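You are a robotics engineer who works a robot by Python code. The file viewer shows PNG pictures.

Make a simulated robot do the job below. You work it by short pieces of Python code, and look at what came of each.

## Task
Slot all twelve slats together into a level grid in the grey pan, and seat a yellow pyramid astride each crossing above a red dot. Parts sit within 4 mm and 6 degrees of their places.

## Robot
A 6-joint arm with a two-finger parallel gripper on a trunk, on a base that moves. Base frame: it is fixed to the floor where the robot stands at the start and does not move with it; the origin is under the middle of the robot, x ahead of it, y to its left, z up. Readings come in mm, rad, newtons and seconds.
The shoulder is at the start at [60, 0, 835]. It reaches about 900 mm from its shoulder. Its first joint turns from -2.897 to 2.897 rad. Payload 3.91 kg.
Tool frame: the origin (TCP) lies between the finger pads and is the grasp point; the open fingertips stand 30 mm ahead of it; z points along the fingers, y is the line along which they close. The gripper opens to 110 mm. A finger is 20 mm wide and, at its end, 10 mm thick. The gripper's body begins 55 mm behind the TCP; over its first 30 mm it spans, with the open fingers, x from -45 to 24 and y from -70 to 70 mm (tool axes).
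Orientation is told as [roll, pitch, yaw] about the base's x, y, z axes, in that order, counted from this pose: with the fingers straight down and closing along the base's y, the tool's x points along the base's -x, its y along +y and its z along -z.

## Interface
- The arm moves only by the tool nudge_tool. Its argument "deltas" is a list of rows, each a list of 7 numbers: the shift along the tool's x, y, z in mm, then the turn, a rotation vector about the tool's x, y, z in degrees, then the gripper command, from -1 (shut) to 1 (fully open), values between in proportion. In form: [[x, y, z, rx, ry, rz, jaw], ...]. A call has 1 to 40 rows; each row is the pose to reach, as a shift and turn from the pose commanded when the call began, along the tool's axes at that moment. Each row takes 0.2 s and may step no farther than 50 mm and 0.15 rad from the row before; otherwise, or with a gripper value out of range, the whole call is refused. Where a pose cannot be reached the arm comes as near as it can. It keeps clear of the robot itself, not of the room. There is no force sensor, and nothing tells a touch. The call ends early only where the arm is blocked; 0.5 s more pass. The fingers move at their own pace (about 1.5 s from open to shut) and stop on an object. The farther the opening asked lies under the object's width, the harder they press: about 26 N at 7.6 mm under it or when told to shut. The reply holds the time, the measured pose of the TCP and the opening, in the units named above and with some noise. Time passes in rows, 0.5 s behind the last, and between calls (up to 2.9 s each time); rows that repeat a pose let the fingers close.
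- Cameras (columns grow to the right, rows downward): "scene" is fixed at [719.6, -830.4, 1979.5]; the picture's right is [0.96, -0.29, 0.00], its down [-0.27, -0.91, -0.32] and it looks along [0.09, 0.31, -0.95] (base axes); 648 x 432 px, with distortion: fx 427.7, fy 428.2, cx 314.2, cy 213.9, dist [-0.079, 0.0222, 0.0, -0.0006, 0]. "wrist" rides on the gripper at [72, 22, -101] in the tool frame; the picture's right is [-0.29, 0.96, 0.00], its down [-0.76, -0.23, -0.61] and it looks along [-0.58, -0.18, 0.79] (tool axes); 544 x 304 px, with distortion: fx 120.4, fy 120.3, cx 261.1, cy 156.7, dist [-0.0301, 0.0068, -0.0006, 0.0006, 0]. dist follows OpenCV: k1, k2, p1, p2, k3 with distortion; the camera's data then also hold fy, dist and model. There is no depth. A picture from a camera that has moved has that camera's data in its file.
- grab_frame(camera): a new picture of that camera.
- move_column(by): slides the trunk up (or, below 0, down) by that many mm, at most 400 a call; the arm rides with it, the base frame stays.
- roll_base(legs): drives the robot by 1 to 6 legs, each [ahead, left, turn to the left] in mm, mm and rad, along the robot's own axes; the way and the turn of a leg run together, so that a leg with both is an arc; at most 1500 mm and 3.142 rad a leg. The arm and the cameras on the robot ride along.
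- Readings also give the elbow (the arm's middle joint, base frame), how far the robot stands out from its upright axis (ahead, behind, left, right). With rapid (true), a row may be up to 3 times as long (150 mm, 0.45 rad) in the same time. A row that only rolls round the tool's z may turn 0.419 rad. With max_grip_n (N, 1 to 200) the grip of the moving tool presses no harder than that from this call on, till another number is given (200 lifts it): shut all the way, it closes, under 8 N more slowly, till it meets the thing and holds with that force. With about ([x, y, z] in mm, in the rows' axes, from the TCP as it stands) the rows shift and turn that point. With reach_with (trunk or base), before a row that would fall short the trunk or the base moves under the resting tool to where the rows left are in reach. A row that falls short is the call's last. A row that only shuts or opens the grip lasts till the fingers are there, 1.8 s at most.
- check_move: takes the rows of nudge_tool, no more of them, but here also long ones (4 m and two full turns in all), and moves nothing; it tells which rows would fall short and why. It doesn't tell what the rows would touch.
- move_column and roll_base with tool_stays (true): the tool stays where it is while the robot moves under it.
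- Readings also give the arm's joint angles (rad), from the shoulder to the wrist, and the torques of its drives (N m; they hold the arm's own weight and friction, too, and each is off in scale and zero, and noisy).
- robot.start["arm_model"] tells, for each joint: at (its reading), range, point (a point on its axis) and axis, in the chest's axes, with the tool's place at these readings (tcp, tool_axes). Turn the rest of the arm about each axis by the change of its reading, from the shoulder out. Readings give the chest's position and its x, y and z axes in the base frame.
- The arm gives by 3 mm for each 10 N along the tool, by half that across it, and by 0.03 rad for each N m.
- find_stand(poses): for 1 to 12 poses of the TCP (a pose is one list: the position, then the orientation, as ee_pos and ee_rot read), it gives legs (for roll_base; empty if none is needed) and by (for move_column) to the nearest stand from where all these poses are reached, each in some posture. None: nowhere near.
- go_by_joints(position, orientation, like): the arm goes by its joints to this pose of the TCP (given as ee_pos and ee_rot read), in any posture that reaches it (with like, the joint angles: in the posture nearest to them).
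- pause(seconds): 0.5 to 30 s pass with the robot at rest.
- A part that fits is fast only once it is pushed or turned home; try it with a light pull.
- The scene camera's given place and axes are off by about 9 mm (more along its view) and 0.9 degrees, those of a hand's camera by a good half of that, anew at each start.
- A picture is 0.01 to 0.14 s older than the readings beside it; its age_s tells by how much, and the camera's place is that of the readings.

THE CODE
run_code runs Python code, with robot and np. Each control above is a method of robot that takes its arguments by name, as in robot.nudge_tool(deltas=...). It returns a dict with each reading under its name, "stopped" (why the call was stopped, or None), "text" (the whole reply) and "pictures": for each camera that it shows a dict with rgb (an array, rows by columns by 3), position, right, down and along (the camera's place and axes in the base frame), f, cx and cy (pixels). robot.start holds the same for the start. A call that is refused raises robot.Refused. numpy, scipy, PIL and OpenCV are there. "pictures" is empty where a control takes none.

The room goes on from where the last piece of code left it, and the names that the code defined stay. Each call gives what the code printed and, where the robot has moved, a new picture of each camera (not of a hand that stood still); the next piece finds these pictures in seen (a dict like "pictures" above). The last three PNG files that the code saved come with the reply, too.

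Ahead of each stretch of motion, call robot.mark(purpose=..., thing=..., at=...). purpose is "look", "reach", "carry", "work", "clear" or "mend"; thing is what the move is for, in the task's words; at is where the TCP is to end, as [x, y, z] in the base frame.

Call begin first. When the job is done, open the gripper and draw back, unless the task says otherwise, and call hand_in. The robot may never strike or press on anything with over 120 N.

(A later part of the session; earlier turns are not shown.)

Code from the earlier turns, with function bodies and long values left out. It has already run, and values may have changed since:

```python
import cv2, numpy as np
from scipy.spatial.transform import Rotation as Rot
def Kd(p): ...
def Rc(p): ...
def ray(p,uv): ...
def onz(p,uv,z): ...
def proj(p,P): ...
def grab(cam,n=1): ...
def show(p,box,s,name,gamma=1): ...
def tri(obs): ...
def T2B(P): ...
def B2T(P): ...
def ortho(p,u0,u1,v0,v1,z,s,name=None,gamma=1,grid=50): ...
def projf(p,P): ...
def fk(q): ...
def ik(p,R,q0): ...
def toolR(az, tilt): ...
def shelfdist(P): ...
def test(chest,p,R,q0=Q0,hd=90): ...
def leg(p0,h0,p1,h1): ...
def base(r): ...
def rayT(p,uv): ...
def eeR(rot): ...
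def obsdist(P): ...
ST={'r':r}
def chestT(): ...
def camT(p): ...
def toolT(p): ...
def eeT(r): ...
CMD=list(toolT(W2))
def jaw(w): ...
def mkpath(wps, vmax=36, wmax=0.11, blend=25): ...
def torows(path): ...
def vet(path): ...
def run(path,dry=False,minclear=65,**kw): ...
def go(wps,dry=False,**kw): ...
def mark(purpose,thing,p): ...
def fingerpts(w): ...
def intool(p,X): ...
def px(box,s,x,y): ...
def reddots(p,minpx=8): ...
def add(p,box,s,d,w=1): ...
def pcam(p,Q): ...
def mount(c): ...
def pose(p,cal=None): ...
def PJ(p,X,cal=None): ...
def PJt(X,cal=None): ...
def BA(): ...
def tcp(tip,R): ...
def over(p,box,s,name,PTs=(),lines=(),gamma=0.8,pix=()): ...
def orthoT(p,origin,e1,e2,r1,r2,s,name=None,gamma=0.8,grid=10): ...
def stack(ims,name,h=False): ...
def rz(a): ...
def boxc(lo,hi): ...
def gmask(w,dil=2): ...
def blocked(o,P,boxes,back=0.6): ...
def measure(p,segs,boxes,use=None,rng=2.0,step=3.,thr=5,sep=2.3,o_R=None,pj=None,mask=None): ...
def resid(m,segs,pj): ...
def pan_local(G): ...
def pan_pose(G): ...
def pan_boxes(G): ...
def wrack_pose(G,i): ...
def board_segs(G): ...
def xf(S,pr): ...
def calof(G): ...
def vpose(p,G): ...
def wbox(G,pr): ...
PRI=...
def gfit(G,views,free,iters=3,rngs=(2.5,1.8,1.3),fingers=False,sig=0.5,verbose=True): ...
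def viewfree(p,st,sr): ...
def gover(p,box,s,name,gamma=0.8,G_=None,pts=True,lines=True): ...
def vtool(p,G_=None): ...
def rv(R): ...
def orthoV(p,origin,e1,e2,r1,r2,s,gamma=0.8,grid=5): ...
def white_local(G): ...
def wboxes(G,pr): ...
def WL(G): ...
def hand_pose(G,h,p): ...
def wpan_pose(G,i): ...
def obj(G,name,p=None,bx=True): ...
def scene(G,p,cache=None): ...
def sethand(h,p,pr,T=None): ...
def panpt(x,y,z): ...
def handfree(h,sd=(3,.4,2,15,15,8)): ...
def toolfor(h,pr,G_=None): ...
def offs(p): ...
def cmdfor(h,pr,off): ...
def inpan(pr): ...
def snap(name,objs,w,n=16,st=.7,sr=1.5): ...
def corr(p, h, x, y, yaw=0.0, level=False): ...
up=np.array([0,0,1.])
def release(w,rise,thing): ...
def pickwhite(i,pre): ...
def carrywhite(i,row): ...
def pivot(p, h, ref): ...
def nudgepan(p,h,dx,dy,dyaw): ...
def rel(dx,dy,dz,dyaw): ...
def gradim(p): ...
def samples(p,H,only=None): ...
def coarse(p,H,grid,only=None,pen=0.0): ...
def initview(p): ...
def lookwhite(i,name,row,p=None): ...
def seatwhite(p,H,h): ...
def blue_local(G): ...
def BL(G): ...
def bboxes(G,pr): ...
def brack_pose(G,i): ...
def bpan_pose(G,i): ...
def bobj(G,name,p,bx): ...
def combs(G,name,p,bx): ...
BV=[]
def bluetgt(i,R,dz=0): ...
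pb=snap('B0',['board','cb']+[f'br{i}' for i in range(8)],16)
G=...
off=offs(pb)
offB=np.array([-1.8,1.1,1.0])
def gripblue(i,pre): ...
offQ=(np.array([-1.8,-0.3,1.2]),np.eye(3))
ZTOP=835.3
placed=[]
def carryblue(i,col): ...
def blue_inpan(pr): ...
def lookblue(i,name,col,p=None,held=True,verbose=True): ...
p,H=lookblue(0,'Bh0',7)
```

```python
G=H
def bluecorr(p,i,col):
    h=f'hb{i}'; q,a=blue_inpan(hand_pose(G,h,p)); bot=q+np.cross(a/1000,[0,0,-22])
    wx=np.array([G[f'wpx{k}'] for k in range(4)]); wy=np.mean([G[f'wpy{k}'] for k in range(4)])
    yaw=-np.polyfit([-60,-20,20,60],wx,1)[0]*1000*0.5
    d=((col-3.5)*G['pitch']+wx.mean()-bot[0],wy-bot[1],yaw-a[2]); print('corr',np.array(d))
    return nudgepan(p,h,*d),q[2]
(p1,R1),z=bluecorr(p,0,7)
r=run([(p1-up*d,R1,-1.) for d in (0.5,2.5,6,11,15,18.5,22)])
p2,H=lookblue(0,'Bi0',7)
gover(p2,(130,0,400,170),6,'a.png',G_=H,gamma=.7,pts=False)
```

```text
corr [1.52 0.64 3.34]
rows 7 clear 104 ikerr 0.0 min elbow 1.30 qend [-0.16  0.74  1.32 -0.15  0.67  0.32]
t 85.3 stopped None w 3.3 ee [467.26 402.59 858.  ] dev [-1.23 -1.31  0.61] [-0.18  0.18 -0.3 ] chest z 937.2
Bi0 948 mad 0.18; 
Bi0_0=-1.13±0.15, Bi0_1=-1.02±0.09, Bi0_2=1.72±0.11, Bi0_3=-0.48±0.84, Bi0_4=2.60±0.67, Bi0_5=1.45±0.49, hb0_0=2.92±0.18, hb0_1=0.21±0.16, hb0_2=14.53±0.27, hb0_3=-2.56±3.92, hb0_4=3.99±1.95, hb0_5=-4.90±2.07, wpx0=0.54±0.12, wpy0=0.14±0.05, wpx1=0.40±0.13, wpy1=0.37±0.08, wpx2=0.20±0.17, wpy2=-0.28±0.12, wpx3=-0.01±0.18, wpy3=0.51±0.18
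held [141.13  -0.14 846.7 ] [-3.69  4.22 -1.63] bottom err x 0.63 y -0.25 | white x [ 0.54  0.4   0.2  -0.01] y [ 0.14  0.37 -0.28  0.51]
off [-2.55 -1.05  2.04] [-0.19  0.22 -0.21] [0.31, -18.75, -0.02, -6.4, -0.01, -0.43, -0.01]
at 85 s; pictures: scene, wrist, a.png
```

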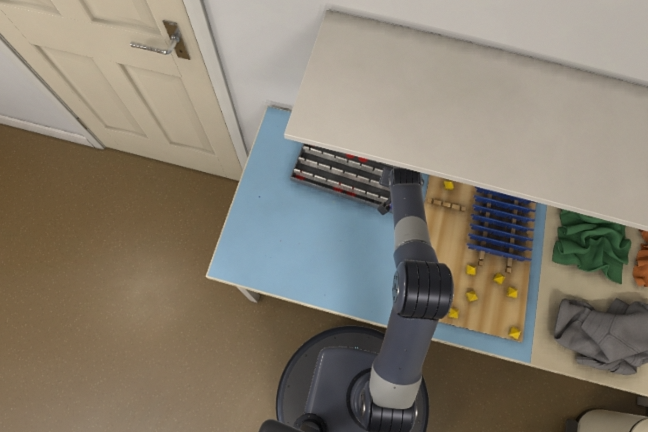

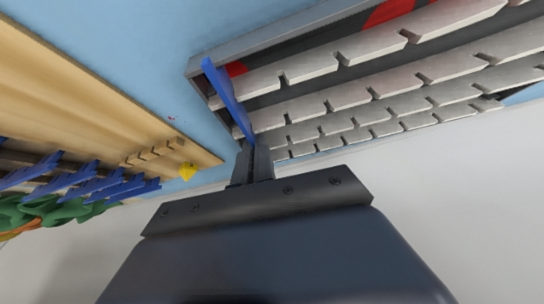

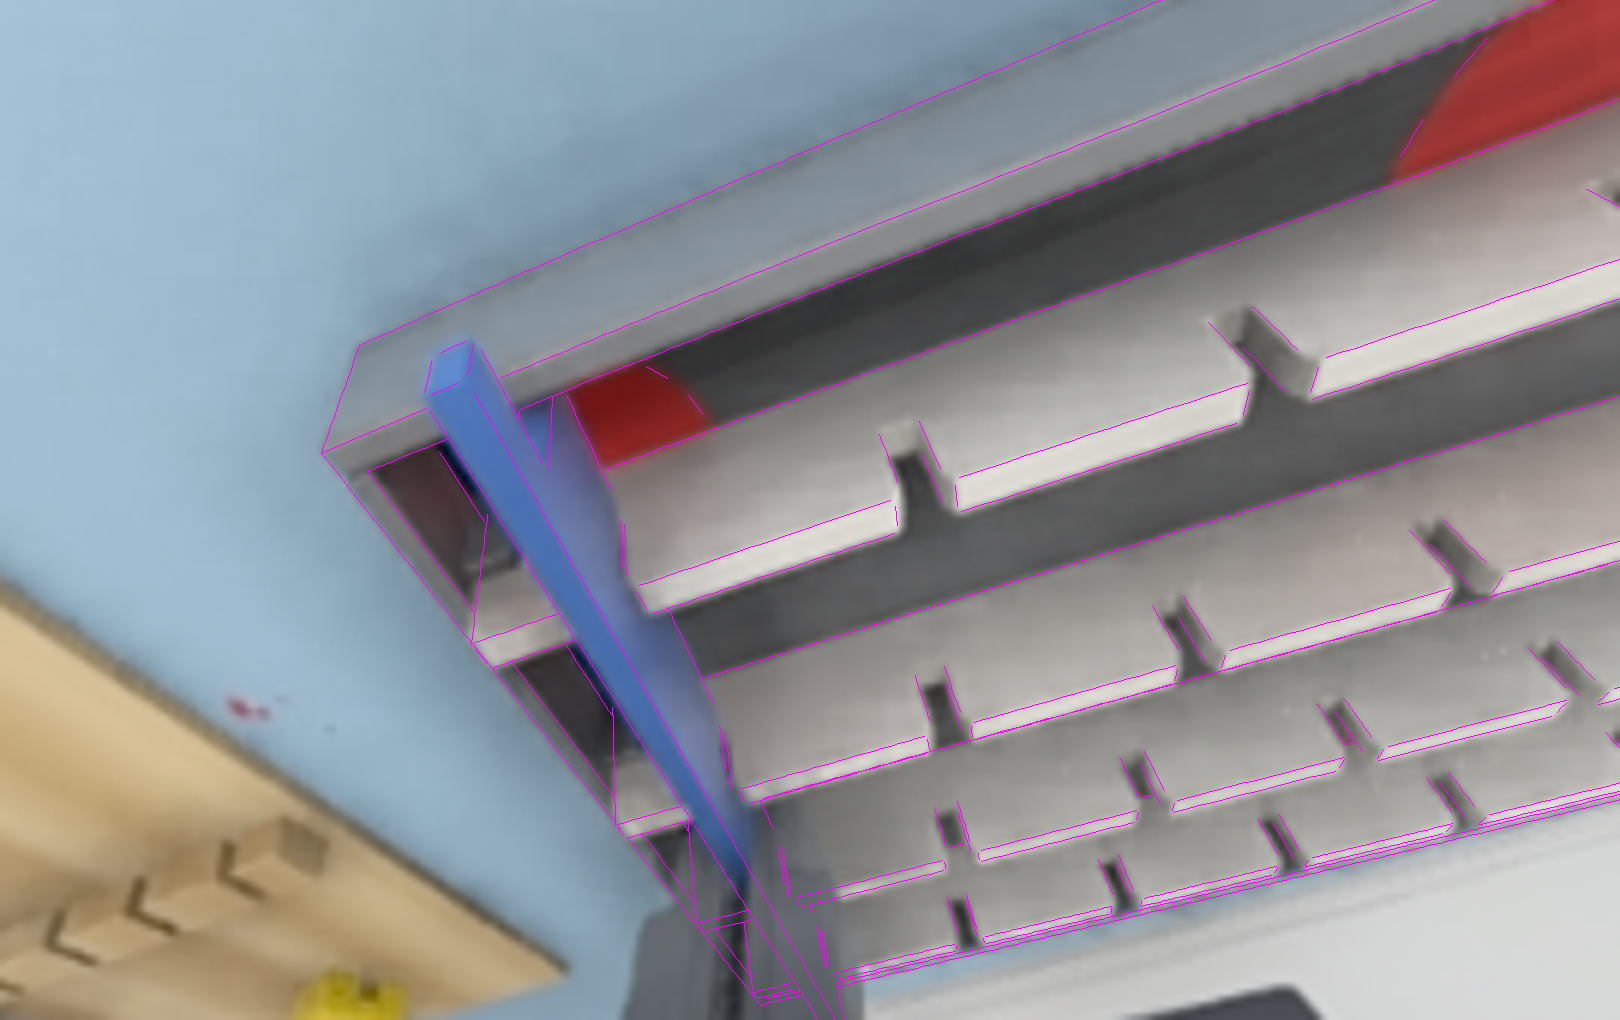

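```python
G=H
p0,R0_=CMD[0].copy(),CMD[1].copy(); d=846.7-ZTOP+1.2
path=[(p0-up*d*f,R0_,-1.) for f in (.25,.6,.88,1)]+[(p0-up*d,R0_,jaw(14))]
r=run(path); placed.append(7)
p3,H=lookblue(0,'Bj0',7,held=False)
gover(p3,(130,0,400,170),6,'a.png',G_=H,gamma=.7,pts=False,lines=False)
```

```text
rows 5 clear 119 ikerr 0.0 min elbow 1.32 qend [-0.16  0.76  1.33 -0.16  0.64  0.33]
t 86.7 stopped None w 14.2 ee [468.3  403.94 844.5 ] dev [-0.2   0.05 -0.29] [-0.07  0.12 -0.21] chest z 937.2
Bj0 916 mad 0.20; 
Bj0_0=-2.33±0.14, Bj0_1=-1.00±0.08, Bj0_2=0.13±0.09, Bj0_3=-0.34±0.88, Bj0_4=-0.49±0.66, Bj0_5=1.39±0.48, wpx0=0.57±0.12, wpy0=0.35±0.04, wpx1=0.62±0.13, wpy1=0.36±0.08, wpx2=0.37±0.18, wpy2=-0.33±0.15, wpx3=0.18±0.18, wpy3=0.56±0.17, bpx7=0.80±0.25, bpy7=-0.17±0.29, bpz7=-0.32±0.65
off [-2.71 -0.98  0.43] [-0.01  0.16 -0.17] [0.58, -18.57, 0.02, -6.67, 0.1, -0.32, -0.09]
at 87 s; pictures: scene, wrist, a.png
```

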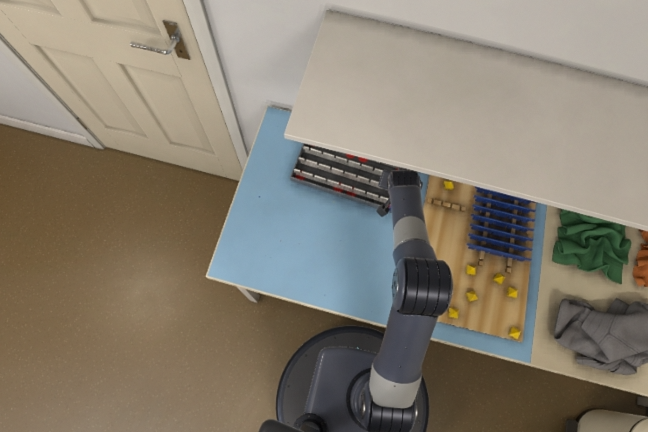

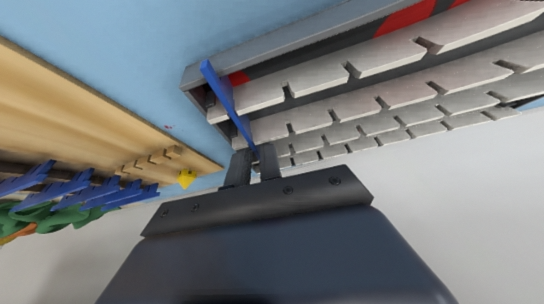

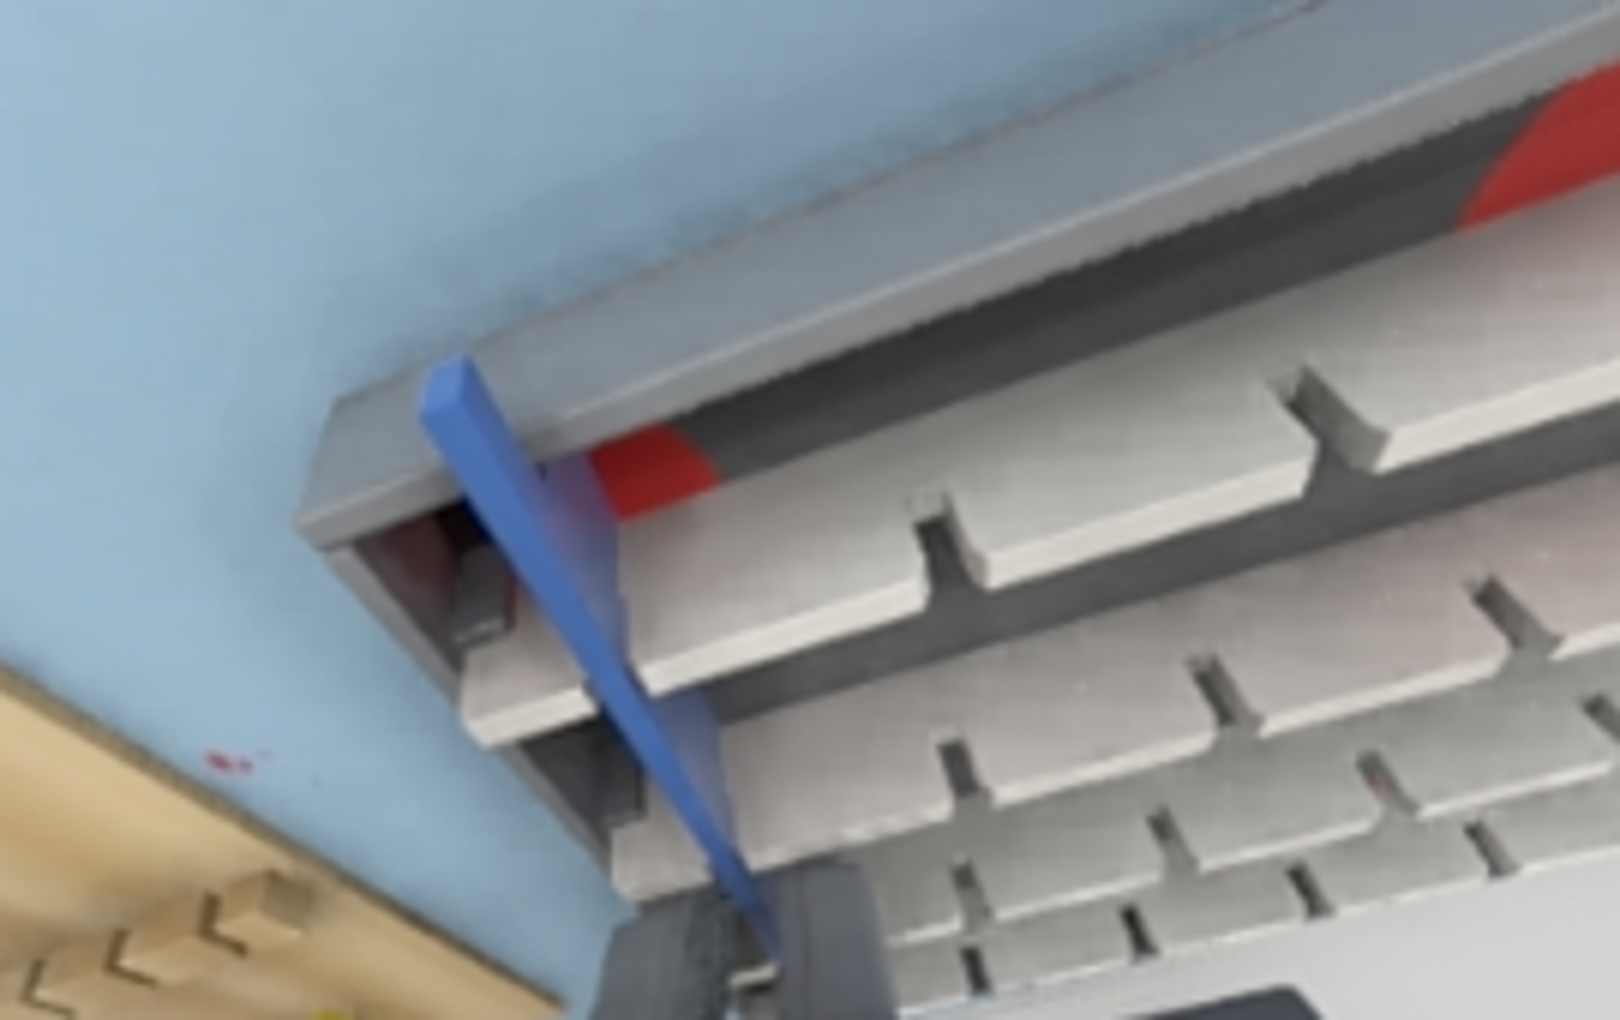

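```python
G=H
offB=np.array([-2.4,1.7,0.2]); offQ=(np.array([-2.8,-0.8,1.4]),Rot.from_rotvec(np.radians([-.15,.22,-.1])).as_matrix())
def fetchblue(i,col):
    global offB
    mark('clear','blue slat',CMD[0]+up*40)
    p=gripblue(i,lambda t,R:[(CMD[0]+up*40,CMD[1],14,18,15),(t+up*42,R,16,None,16)])
    offB=0.4*offB+0.6*offs(p)[0]
    assert 2.5<ST['r']['width']<4.5 and abs(G[f'hb{i}_0']-4)<2.5 and not ST['r']['stopped']
    r=carryblue(i,col)
    p,H=lookblue(i,f'Bh{i}',col)
    gover(p,(100,0,544,220),3.2,'a.png',G_=H,gamma=.7,pts=False)
    return p,H
p,H=fetchblue(1,6)
```

```text
rows 20 clear 102 ikerr 0.0 min elbow 1.30 qend [ 0.32  0.71  1.41 -0.52  0.95  1.54]
t 91.8 stopped None w 3.1 ee [776.34 278.4  847.3 ] dev [-2.08 -1.17  0.04] [-0.05  0.25  0.11] chest z 937.2
Bg1 744 mad 0.25; 
Bg1_0=-0.31±0.11, Bg1_1=1.61±0.06, Bg1_2=-2.06±0.11, Bg1_3=-0.12±0.70, Bg1_4=2.06±0.87, Bg1_5=1.46±0.61, ku1=785.03±0.19, kv1=280.84±0.22, ka1=3.63±2.84
hand [ 4.26  0.19 13.44  1.41  3.21 -3.36] off [-1.76  1.39 -0.21] [0.08 0.18 0.16]
rows 20 clear 96 ikerr 0.0 min elbow 1.24 qend [-0.23  0.73  1.25 -0.19  0.75  0.42]
t 96.1 stopped None w 3.1 ee [425.64 406.17 881.9 ] dev [-2.46 -1.91  1.58] [-0.04  0.18 -0.08] chest z 937.3
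Bh1 988 mad 0.17; 
Bh1_0=-1.20±0.17, Bh1_1=-0.12±0.11, Bh1_2=1.66±0.11, Bh1_3=-1.68±0.89, Bh1_4=0.03±0.63, Bh1_5=0.55±0.40, hb1_0=4.21±0.19, hb1_1=0.16±0.15, hb1_2=13.44±0.27, hb1_3=-0.47±3.76, hb1_4=3.41±1.94, hb1_5=-3.87±1.93, wpx0=0.77±0.13, wpy0=0.27±0.05, wpx1=0.74±0.14, wpy1=0.31±0.07, wpx2=0.45±0.16, wpy2=0.02±0.12, wpx3=0.32±0.20, wpy3=0.61±0.19, bpx7=0.55±0.40, bpy7=-0.22±0.40, bpz7=0.38±0.65
held [ 99.97   0.04 869.24] [ 2.5   2.49 -0.99] bottom err x -0.37 y 0.12 | white x [0.77 0.74 0.45 0.32] y [0.27 0.31 0.02 0.61]
off [-3.04 -0.82  2.68] [-0.02  0.25 -0.01] [0.55, -19.54, -0.16, -6.74, -0.05, -0.37, -0.05]
at 96 s; pictures: scene, wrist, a.png
```

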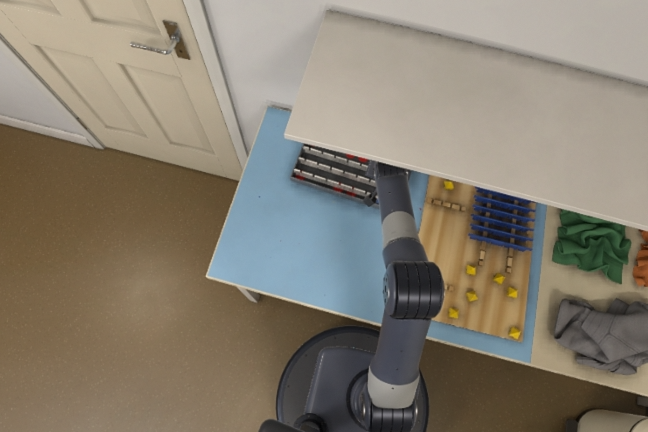

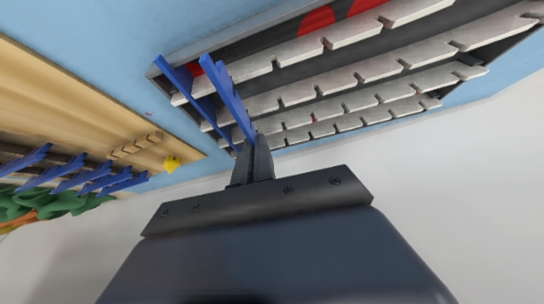

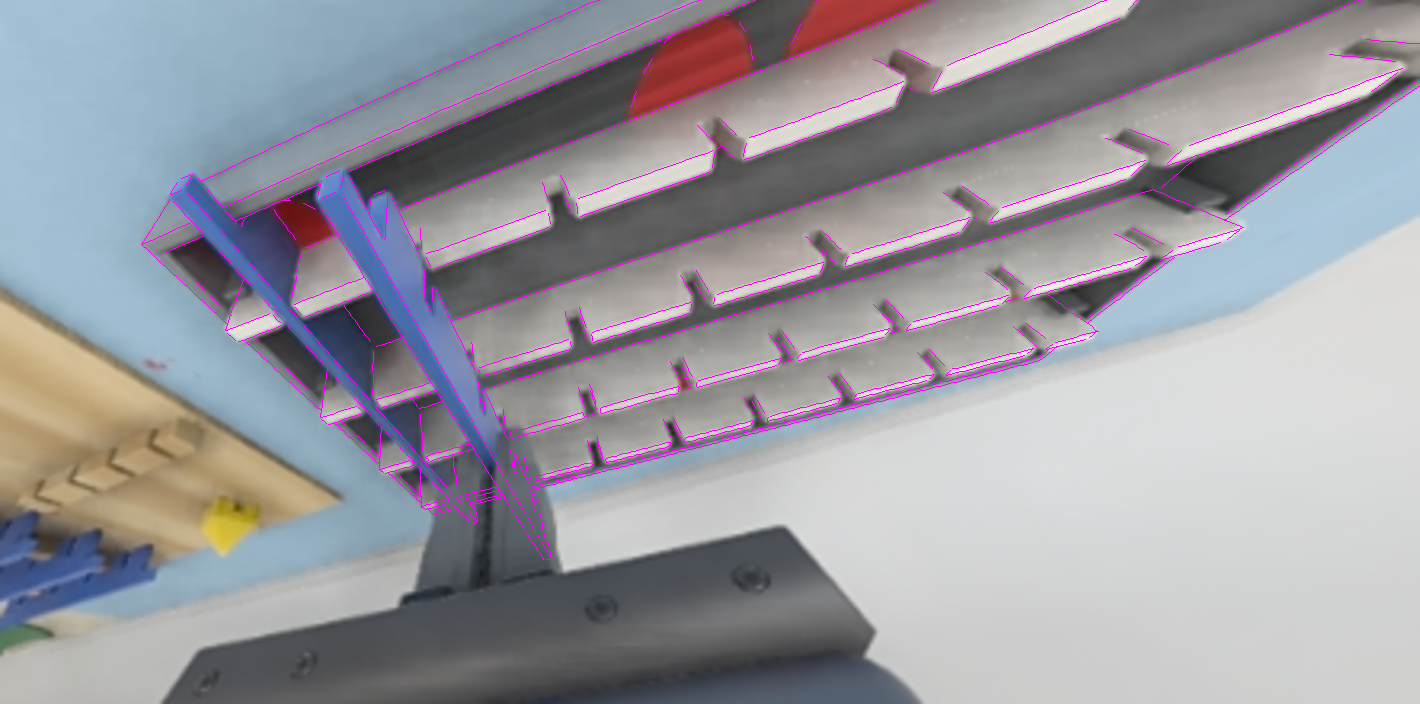

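```python
def insertblue(p,H,i,col):
    G.update(H)
    (p1,R1),z=bluecorr(p,i,col); p1=CMD[0]+(p1-CMD[0])*0.85
    d=z-ZTOP+0.8; z0=eeT(ST['r'])[0][2]; tq=ST['r']['joint torques'][1]
    mark('carry','blue slat',p1-up*d)
    r=run([(p1-up*x,R1,-1.) for x in (0.5,3,7,12,16,20,25,d-4.5,d-1.5,d)])
    went=z0-eeT(r)[0][2]; print('went',round(went,1),'of',round(d,1),'torque',tq,r['joint torques'][1])
    assert went>d-3.2 and not r['stopped']
    mark('clear','blue slat',CMD[0])
    run([(CMD[0].copy(),CMD[1].copy(),jaw(14))]); placed.append(col)
    p3,H=lookblue(i,f'Bj{i}',col,held=False,verbose=False); G.update(H)
    print('seat x,y,z',[round(G[f'bp{c}{col}'],2) for c in 'xyz'])
    gover(p3,(130,0,400,170),4,'b.png',gamma=.7,pts=False,lines=False)
    assert abs(G[f'bpz{col}'])<1.3
insertblue(p,H,1,6)
```

```text
corr [0.92 0.2  3.01]
rows 10 clear 104 ikerr 0.0 min elbow 1.25 qend [-0.23  0.78  1.28 -0.2   0.67  0.43]
t 98.3 stopped None w 3.1 ee [427.5  406.39 849.7 ] dev [-1.4  -1.8   4.12] [-0.03  0.34 -0.24] chest z 937.3
went 32.2 of 34.7 torque -19.54 -16.34
rows 1 clear 124 ikerr 0.0 min elbow 1.28 qend [-0.23  0.78  1.28 -0.2   0.67  0.43]
t 99.0 stopped None w 14.2 ee [428.14 407.26 847.  ] dev [-0.77 -0.93  1.42] [-0.09  0.34 -0.24] chest z 937.2
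off [-2.33 -0.18  1.6 ] [-0.08  0.17 -0.31] [0.02, -19.75, -0.1, -6.4, -0.11, -0.46, -0.01]
seat x,y,z [np.float64(0.98), np.float64(-0.18), np.float64(0.22)]
at 99 s; pictures: scene, wrist, b.png
```

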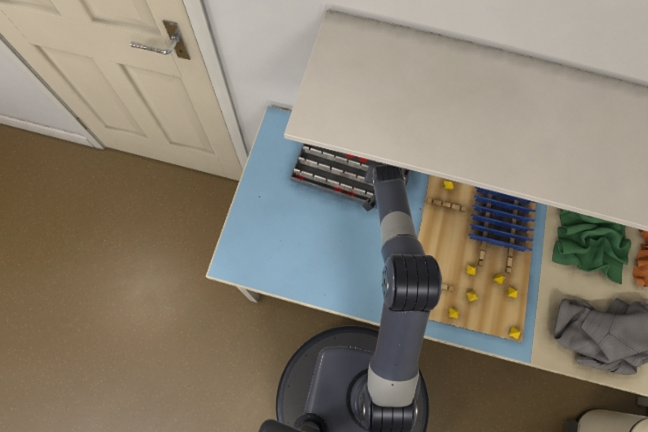

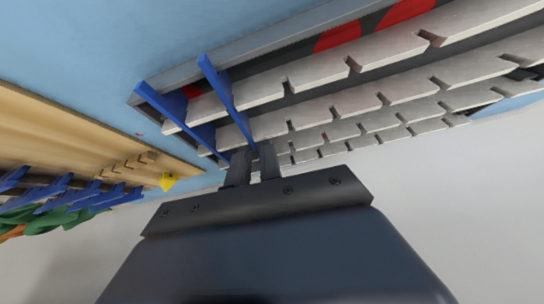

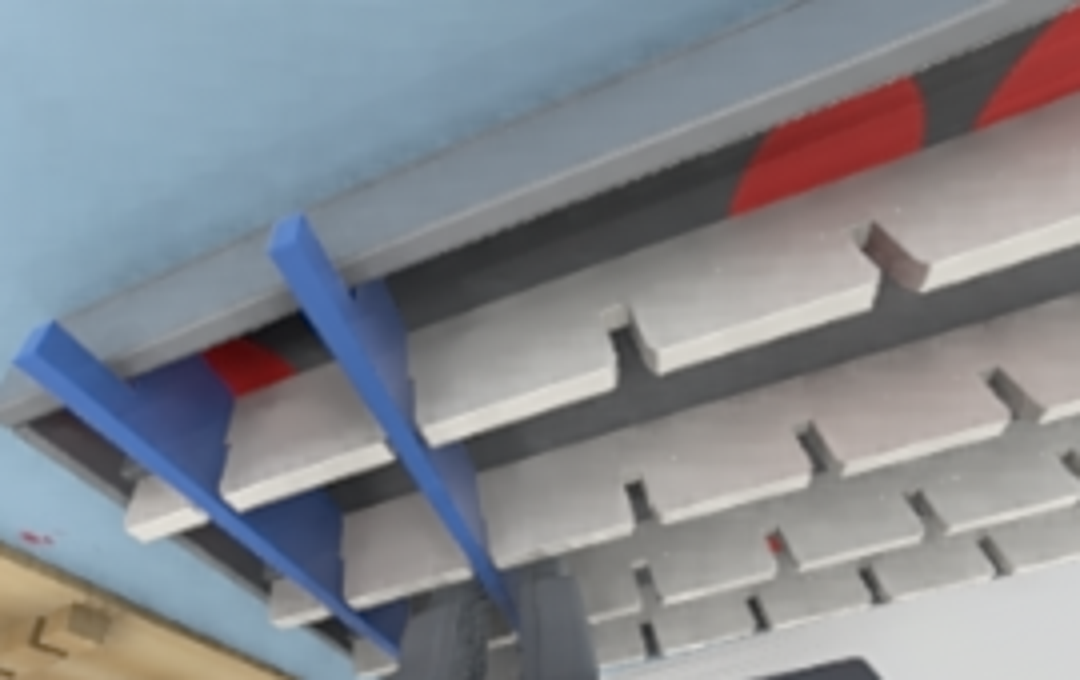

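```python
def doblue(i,col):
    global offQ
    p,H=fetchblue(i,col)
    pt,Rt=vtool(p,H); offQ=(0.4*offQ[0]+0.6*(pt-CMD[0]+[-.4,-.2,0]),offQ[1])
    q,a=blue_inpan(hand_pose(H,f'hb{i}',p))
    assert abs(q[0]-(col-3.5)*G['pitch'])<3 and abs(q[1])<3 and np.abs(a).max()<15 and 866<q[2]<872 and len(p['_m']['t'])>500
    insertblue(p,H,i,col)
offQ=(np.array([-3.3,-0.9,2.2]),Rot.from_rotvec(np.radians([-.1,.25,-.15])).as_matrix())
doblue(2,5)
```

```text
rows 20 clear 101 ikerr 0.0 min elbow 1.26 qend [ 0.3   0.77  1.29 -0.5   1.    1.53]
t 103.5 stopped None w 3.5 ee [777.   310.18 849.4 ] dev [-1.58  0.35  1.89] [-0.05  0.08  0.28] chest z 937.3
Bg2 683 mad 0.25; 
Bg2_0=0.53±0.11, Bg2_1=2.17±0.06, Bg2_2=-1.67±0.12, Bg2_3=0.10±0.83, Bg2_4=1.65±0.93, Bg2_5=0.61±0.64, ku2=785.32±0.18, kv2=312.07±0.22, ka2=2.07±2.78
hand [ 4.75  0.24 12.45 -1.71 -0.46 -5.3 ] off [-1.19  2.46  0.5 ] [-0.1  -0.03  0.18]
rows 20 clear 96 ikerr 0.0 min elbow 1.18 qend [-0.31  0.77  1.19 -0.23  0.79  0.5 ]
t 108.0 stopped None w 3.4 ee [386.4  409.72 882.  ] dev [-2.15 -1.85  1.53] [-0.23 -0.22 -0.02] chest z 937.3
Bh2 1025 mad 0.17; 
Bh2_0=-2.35±0.17, Bh2_1=-0.58±0.11, Bh2_2=-0.06±0.11, Bh2_3=-1.69±0.90, Bh2_4=2.23±0.58, Bh2_5=-1.16±0.38, hb2_0=4.78±0.20, hb2_1=0.24±0.15, hb2_2=12.40±0.27, hb2_3=-1.43±3.68, hb2_4=-0.23±1.95, hb2_5=-5.50±1.94, wpx0=0.55±0.13, wpy0=0.35±0.05, wpx1=0.76±0.13, wpy1=0.25±0.07, wpx2=0.42±0.16, wpy2=0.05±0.13, wpx3=0.64±0.20, wpy3=0.74±0.22, bpx7=0.49±0.44, bpy7=-0.42±0.33, bpz7=0.26±0.46, bpx6=0.52±0.42, bpy6=-0.22±0.40, bpz6=0.67±0.66
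held [ 60.49  -1.13 867.34] [-2.6  -7.2  -2.14] bottom err x 0.55 y -1.21 | white x [0.55 0.76 0.42 0.64] y [0.35 0.25 0.05 0.74]
off [-3.14 -1.97  1.67] [-0.29 -0.13 -0.15] [0.95, -19.42, -0.07, -7.43, 0.0, -0.28, -0.1]
corr [0.1  1.53 2.22]
rows 10 clear 105 ikerr 0.0 min elbow 1.18 qend [-0.3   0.82  1.21 -0.24  0.72  0.52]
t 110.3 stopped None w 3.4 ee [386.38 409.94 851.1 ] dev [-2.37 -2.93  3.47] [-0.23 -0.16 -0.18] chest z 937.3
went 30.9 of 32.8 torque -19.42 -17.96
rows 1 clear 124 ikerr 0.0 min elbow 1.21 qend [-0.3   0.82  1.21 -0.24  0.72  0.52]
t 110.9 stopped None w 14.3 ee [387.55 410.32 849.6 ] dev [-1.19 -2.55  1.97] [-0.12 -0.28  0.29] chest z 936.1
off [-2.62 -1.93  1.5 ] [-0.16 -0.2   0.1 ] [0.5, -19.76, -0.06, -6.99, 0.0, -0.25, -0.1]
seat x,y,z [np.float64(0.56), np.float64(0.18), np.float64(-0.45)]
at 111 s; pictures: scene, wrist, a.png, b.png
```

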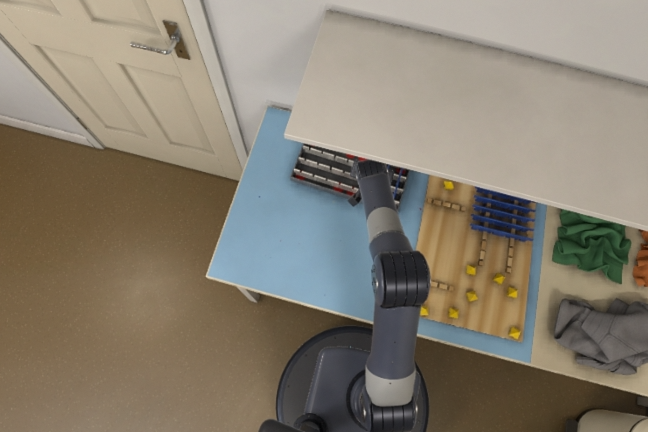

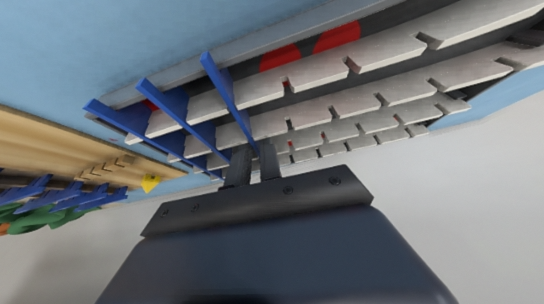

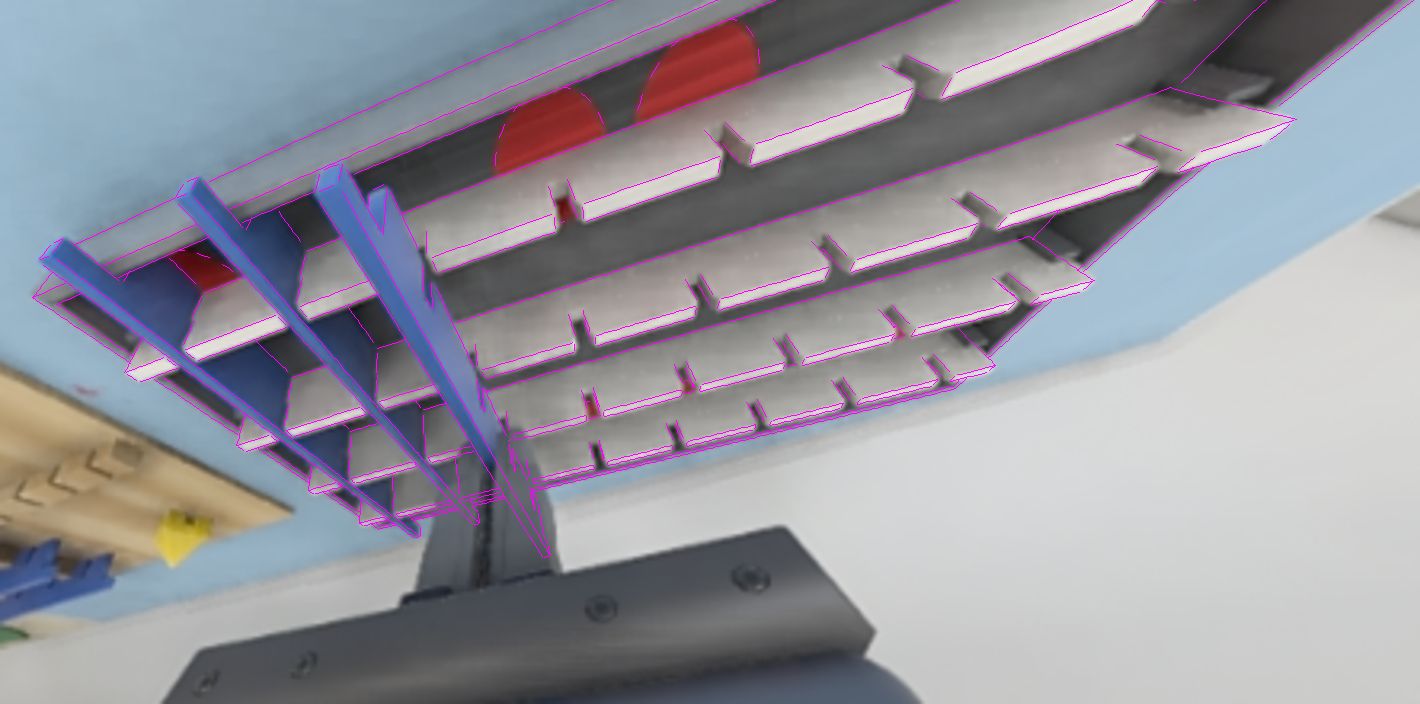

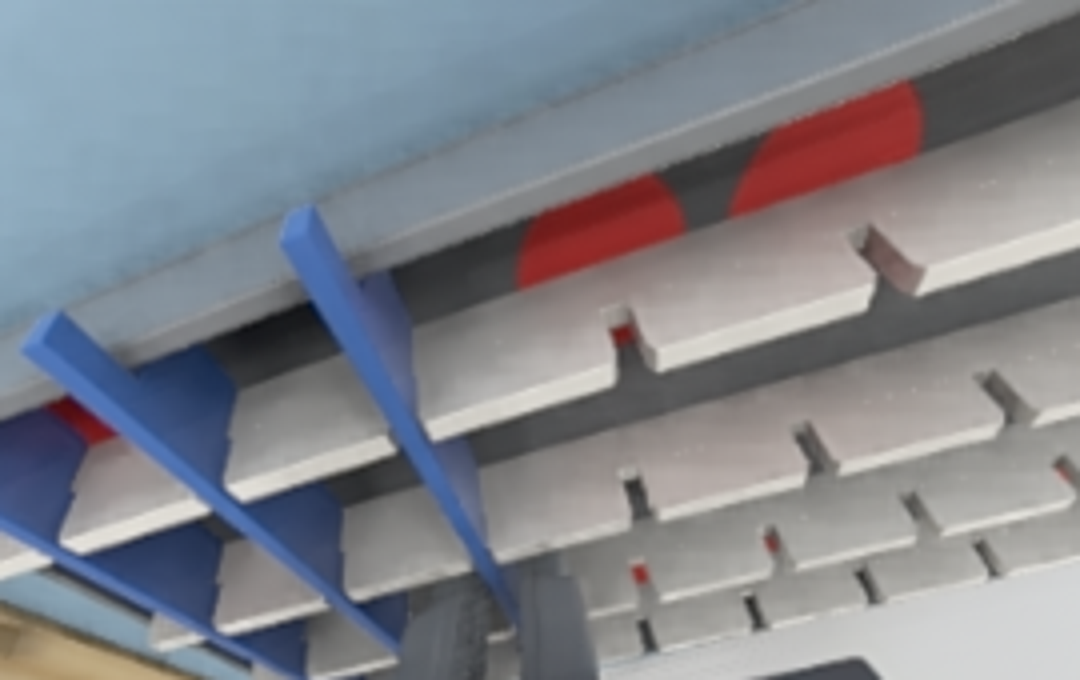

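```python
doblue(3,4)
```

```text
rows 20 clear 97 ikerr 0.0 min elbow 1.13 qend [ 0.28  0.84  1.17 -0.48  1.06  1.51]
t 115.8 stopped None w 3.5 ee [776.63 338.13 848.3 ] dev [-0.9  -1.34  1.12] [-0.21  0.08 -0.02] chest z 936.6
Bg3 566 mad 0.28; 
Bg3_0=-0.26±0.11, Bg3_1=3.01±0.08, Bg3_2=-1.43±0.13, Bg3_3=0.18±1.08, Bg3_4=0.68±0.97, Bg3_5=0.09±0.67, ku3=785.17±0.20, kv3=341.16±0.22, ka3=3.38±2.82
hand [ 4.18  0.21 13.36 -2.88  2.72 -0.89] off [-0.82  1.91 -0.06] [-0.17  0.16  0.  ]
rows 20 clear 94 ikerr 0.0 min elbow 1.10 qend [-0.37  0.81  1.11 -0.25  0.84  0.58]
t 120.4 stopped None w 3.5 ee [348.39 413.56 882.1 ] dev [-0.25 -1.2   2.19] [-0.16 -0.15  0.07] chest z 937.0
Bh3 1037 mad 0.18; 
Bh3_0=-2.40±0.19, Bh3_1=0.01±0.11, Bh3_2=0.68±0.08, Bh3_3=-1.07±0.91, Bh3_4=2.04±0.60, Bh3_5=-2.24±0.38, hb3_0=4.05±0.18, hb3_1=0.15±0.15, hb3_2=13.34±0.27, hb3_3=-3.46±3.55, hb3_4=3.16±1.94, hb3_5=-2.57±1.92, wpx0=0.38±0.12, wpy0=0.42±0.04, wpx1=0.70±0.13, wpy1=0.25±0.07, wpx2=0.54±0.16, wpy2=0.59±0.13, wpx3=0.67±0.20, wpy3=0.76±0.23, bpx6=0.55±0.45, bpy6=-0.35±0.34, bpz6=0.33±0.46, bpx5=0.24±0.42, bpy5=0.02±0.40, bpz5=0.18±0.66
held [ 20.04  -0.34 868.48] [-0.53 -5.66 -2.05] bottom err x 0.16 y -0.36 | white x [0.38 0.7  0.54 0.67] y [0.42 0.25 0.59 0.76]
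off [-3.5  -2.12  2.45] [-0.18 -0.1  -0.06] [0.65, -19.87, 0.02, -7.45, -0.05, -0.26, -0.09]
corr [0.46 0.86 1.18]
rows 10 clear 108 ikerr 0.0 min elbow 1.11 qend [-0.37  0.86  1.14 -0.27  0.77  0.6 ]
t 122.6 stopped None w 3.5 ee [348.56 414.61 849.4 ] dev [-0.53 -0.85  3.48] [-0.05 -0.16 -0.  ] chest z 937.1
went 32.7 of 34.0 torque -19.87 -17.39
rows 1 clear 127 ikerr 0.0 min elbow 1.14 qend [-0.37  0.86  1.14 -0.27  0.77  0.6 ]
t 123.2 stopped None w 14.3 ee [347.52 413.25 846.9 ] dev [-1.57 -2.21  0.98] [-0.07 -0.42 -0.01] chest z 936.9
off [-3.27 -2.05  1.47] [-0.   -0.27 -0.15] [0.41, -20.76, -0.1, -6.49, -0.04, -0.41, -0.04]
seat x,y,z [np.float64(1.1), np.float64(0.29), np.float64(0.15)]
at 123 s; pictures: scene, wrist, a.png, b.png
```

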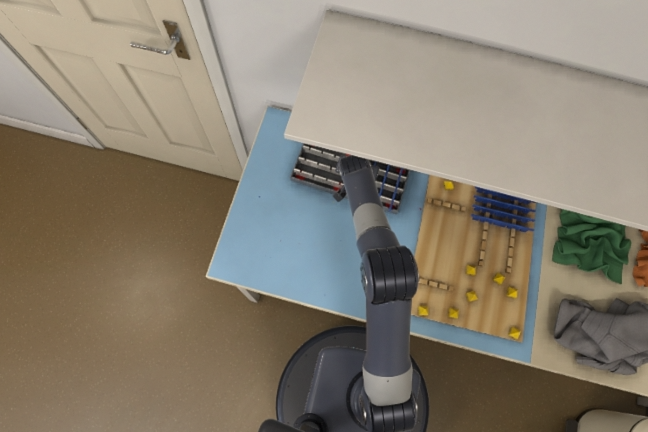

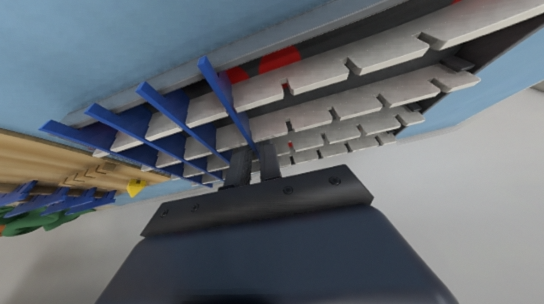

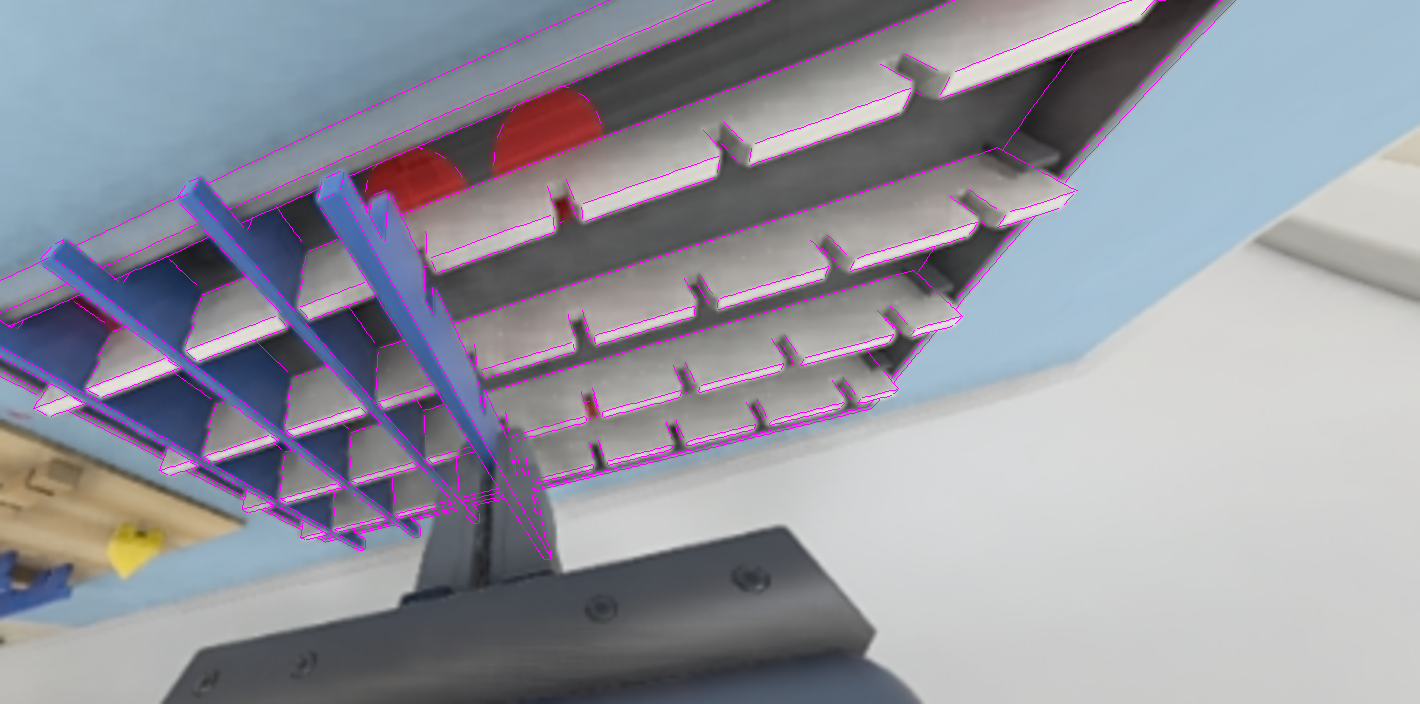

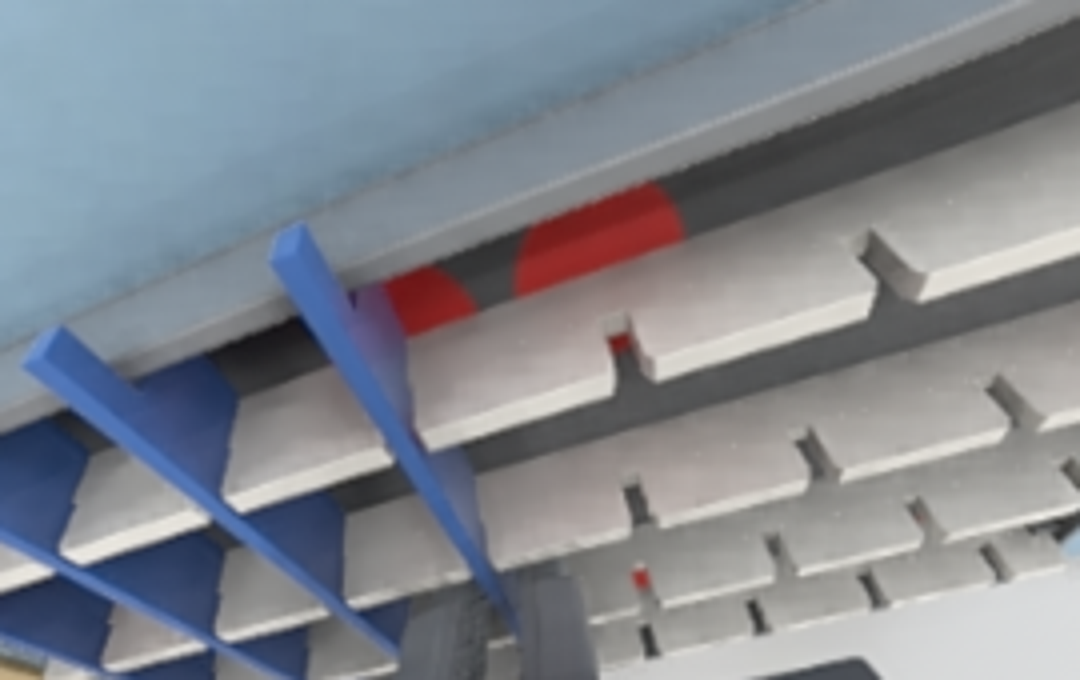

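```python
offQ=(offQ[0],Rot.from_rotvec(np.radians([-.15,-.05,-.12])).as_matrix())
doblue(4,3)
```

```text
rows 20 clear 94 ikerr 0.0 min elbow 1.00 qend [ 0.27  0.91  1.03 -0.47  1.12  1.49]
t 127.8 stopped None w 3.2 ee [777.18 368.19 850.1 ] dev [-0.16 -1.52  2.71] [ 0.   -0.1  -0.04] chest z 936.8
Bg4 451 mad 0.29; 
Bg4_0=0.23±0.12, Bg4_1=3.17±0.11, Bg4_2=-1.22±0.13, Bg4_3=-2.08±1.25, Bg4_4=0.15±1.13, Bg4_5=1.09±0.69, ku4=785.16±0.18, kv4=371.98±0.22, ka4=1.94±2.81
hand [ 4.48  0.26 12.04 -3.37 -1.51 -1.73] off [-0.4   2.55  1.02] [-0.19 -0.09 -0.03]
rows 20 clear 91 ikerr 0.0 min elbow 0.99 qend [-0.44  0.86  1.02 -0.27  0.89  0.64]
t 132.2 stopped None w 3.1 ee [306.74 417.37 882.1 ] dev [-2.15 -0.98  1.25] [ 0.03 -0.08 -0.13] chest z 936.2
Bh4 1004 mad 0.19; 
Bh4_0=-1.61±0.19, Bh4_1=-1.53±0.11, Bh4_2=1.03±0.08, Bh4_3=-0.84±0.93, Bh4_4=0.46±0.66, Bh4_5=-3.58±0.39, hb4_0=4.54±0.19, hb4_1=0.16±0.15, hb4_2=11.96±0.27, hb4_3=-3.64±3.55, hb4_4=-0.96±1.94, hb4_5=-4.01±1.89, wpx0=0.43±0.11, wpy0=0.39±0.04, wpx1=0.75±0.13, wpy1=0.24±0.07, wpx2=0.69±0.16, wpy2=0.52±0.14, wpx3=0.82±0.21, wpy3=0.67±0.23, bpx5=0.24±0.44, bpy5=-0.06±0.34, bpz5=0.12±0.46, bpx4=0.59±0.40, bpy4=-0.01±0.40, bpz4=0.85±0.65
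held [-19.43  -0.21 868.14] [ 3.46  2.04 -5.47] bottom err x 0.57 y -0.1 | white x [0.43 0.75 0.69 0.82] y [0.39 0.24 0.52 0.67]
off [-2.99 -2.31  2.48] [ 0.02  0.04 -0.19] [0.68, -21.02, -0.08, -7.5, -0.1, -0.35, -0.04]
corr [0.09 0.58 4.11]
rows 10 clear 111 ikerr 0.0 min elbow 1.03 qend [-0.43  0.9   1.06 -0.29  0.81  0.66]
t 134.4 stopped None w 3.1 ee [307.34 417.15 867.6 ] dev [-1.67 -1.69 20.39] [ 1.31  0.15 -0.04] chest z 937.1
went 14.5 of 33.6 torque -21.02 -0.23
Traceback (most recent call last):
  File "code59", line 3, in <module>
    doblue(4,3)
    ~~~~~~^^^^^
  File "code57", line 8, in doblue
    insertblue(p,H,i,col)
    ~~~~~~~~~~^^^^^^^^^^^
  File "code56", line 9, in insertblue
    assert went>d-3.2 and not r['stopped']
           ^^^^^^^^^^^^^^^^^^^^^^^^^^^^^^^
AssertionError
at 134 s; pictures: scene, wrist, a.png
```

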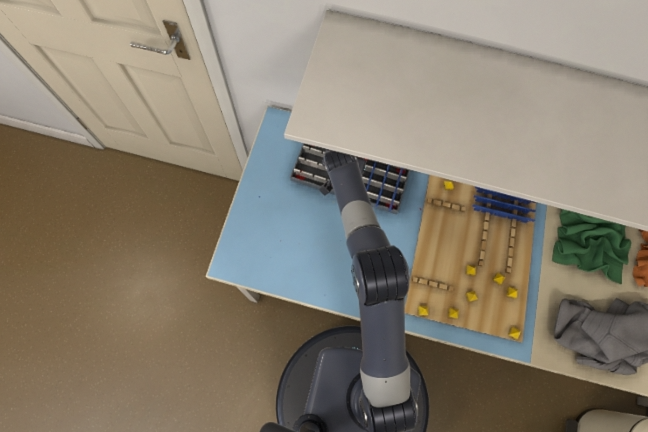

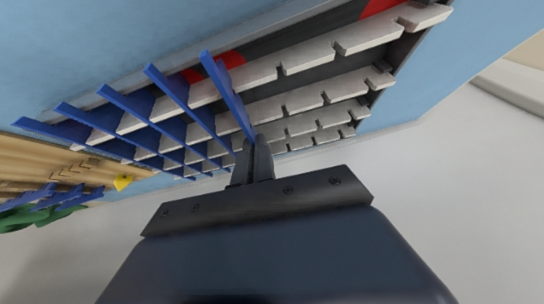

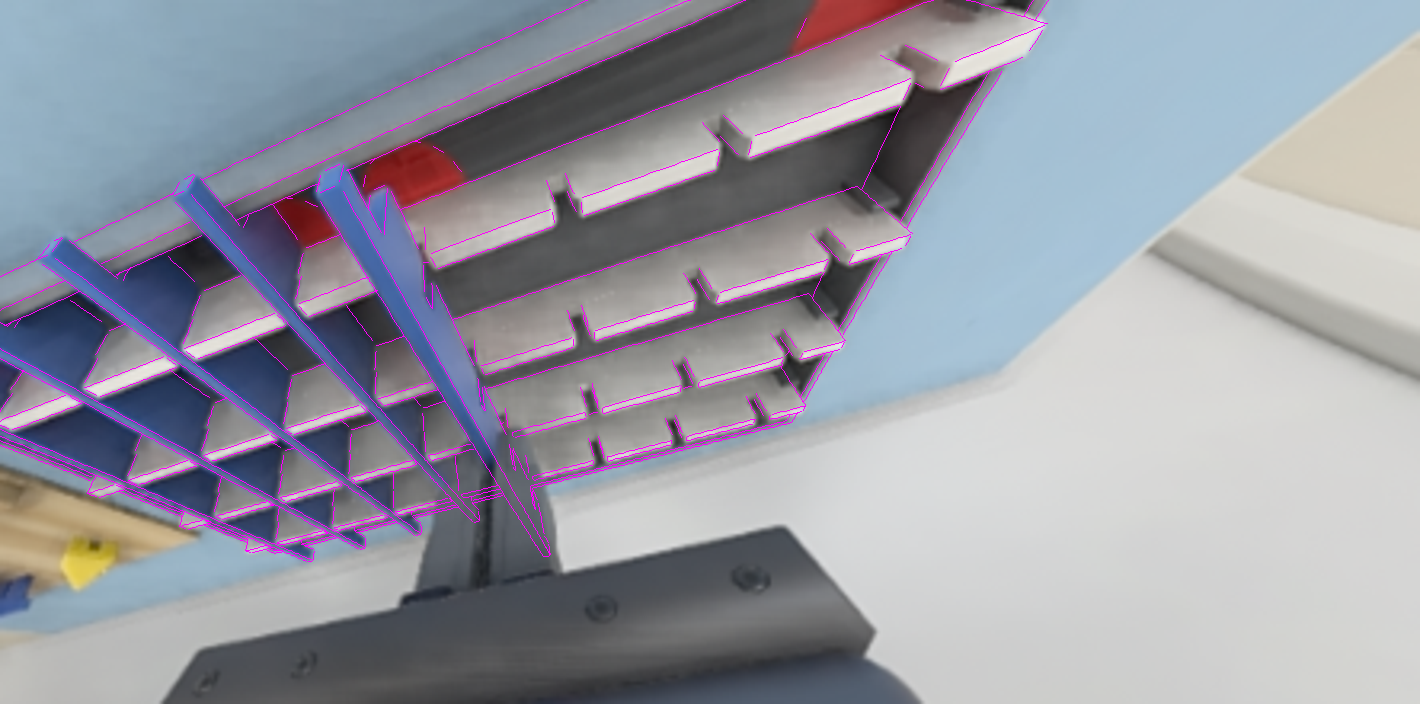

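```python
pk=snap('Bk4',['pan','wp0','wp1','wp2','wp3']+[f'bp{k}' for k in placed]+['hb4'],4); initview(pk)
H=gfit(G,[pk],pk['free']+handfree('hb4',(2,.3,2,5,40,4)),rngs=(3,2,1.5,1.2),iters=4)
pr=hand_pose(H,'hb4',pk); print(blue_inpan(pr)); c,Rp=pan_pose(G)
for x in (79.7,-79.7): print(Rp.T@(pr[0]+pr[1]@[x,0,-29.7]-c))
print('inner half width',G['pW']/2-G['pw'],'rim',G['zrim'])
gover(pk,(130,0,400,170),6,'a.png',G_=H,gamma=.7,pts=False)
```

```text
Bk4 1019 mad 0.24; 
Bk4_0=-2.02±0.09, Bk4_1=0.51±0.08, Bk4_2=0.45±0.06, Bk4_3=-4.87±0.81, Bk4_4=2.64±0.43, Bk4_5=-1.46±0.30, hb4_0=4.80±0.26, hb4_1=0.23±0.23, hb4_2=12.11±0.81, hb4_3=-2.56±3.93, hb4_4=27.03±10.17, hb4_5=-3.11±3.09
(array([-19.29,   1.29, 853.13]), array([49.71,  5.39,  0.28]))
[-19.44 -76.83 819.51]
[-19.46  82.37 827.43]
inner half width 81.28325864375837 rim 827.204152617065
at 134 s; pictures: a.png
```

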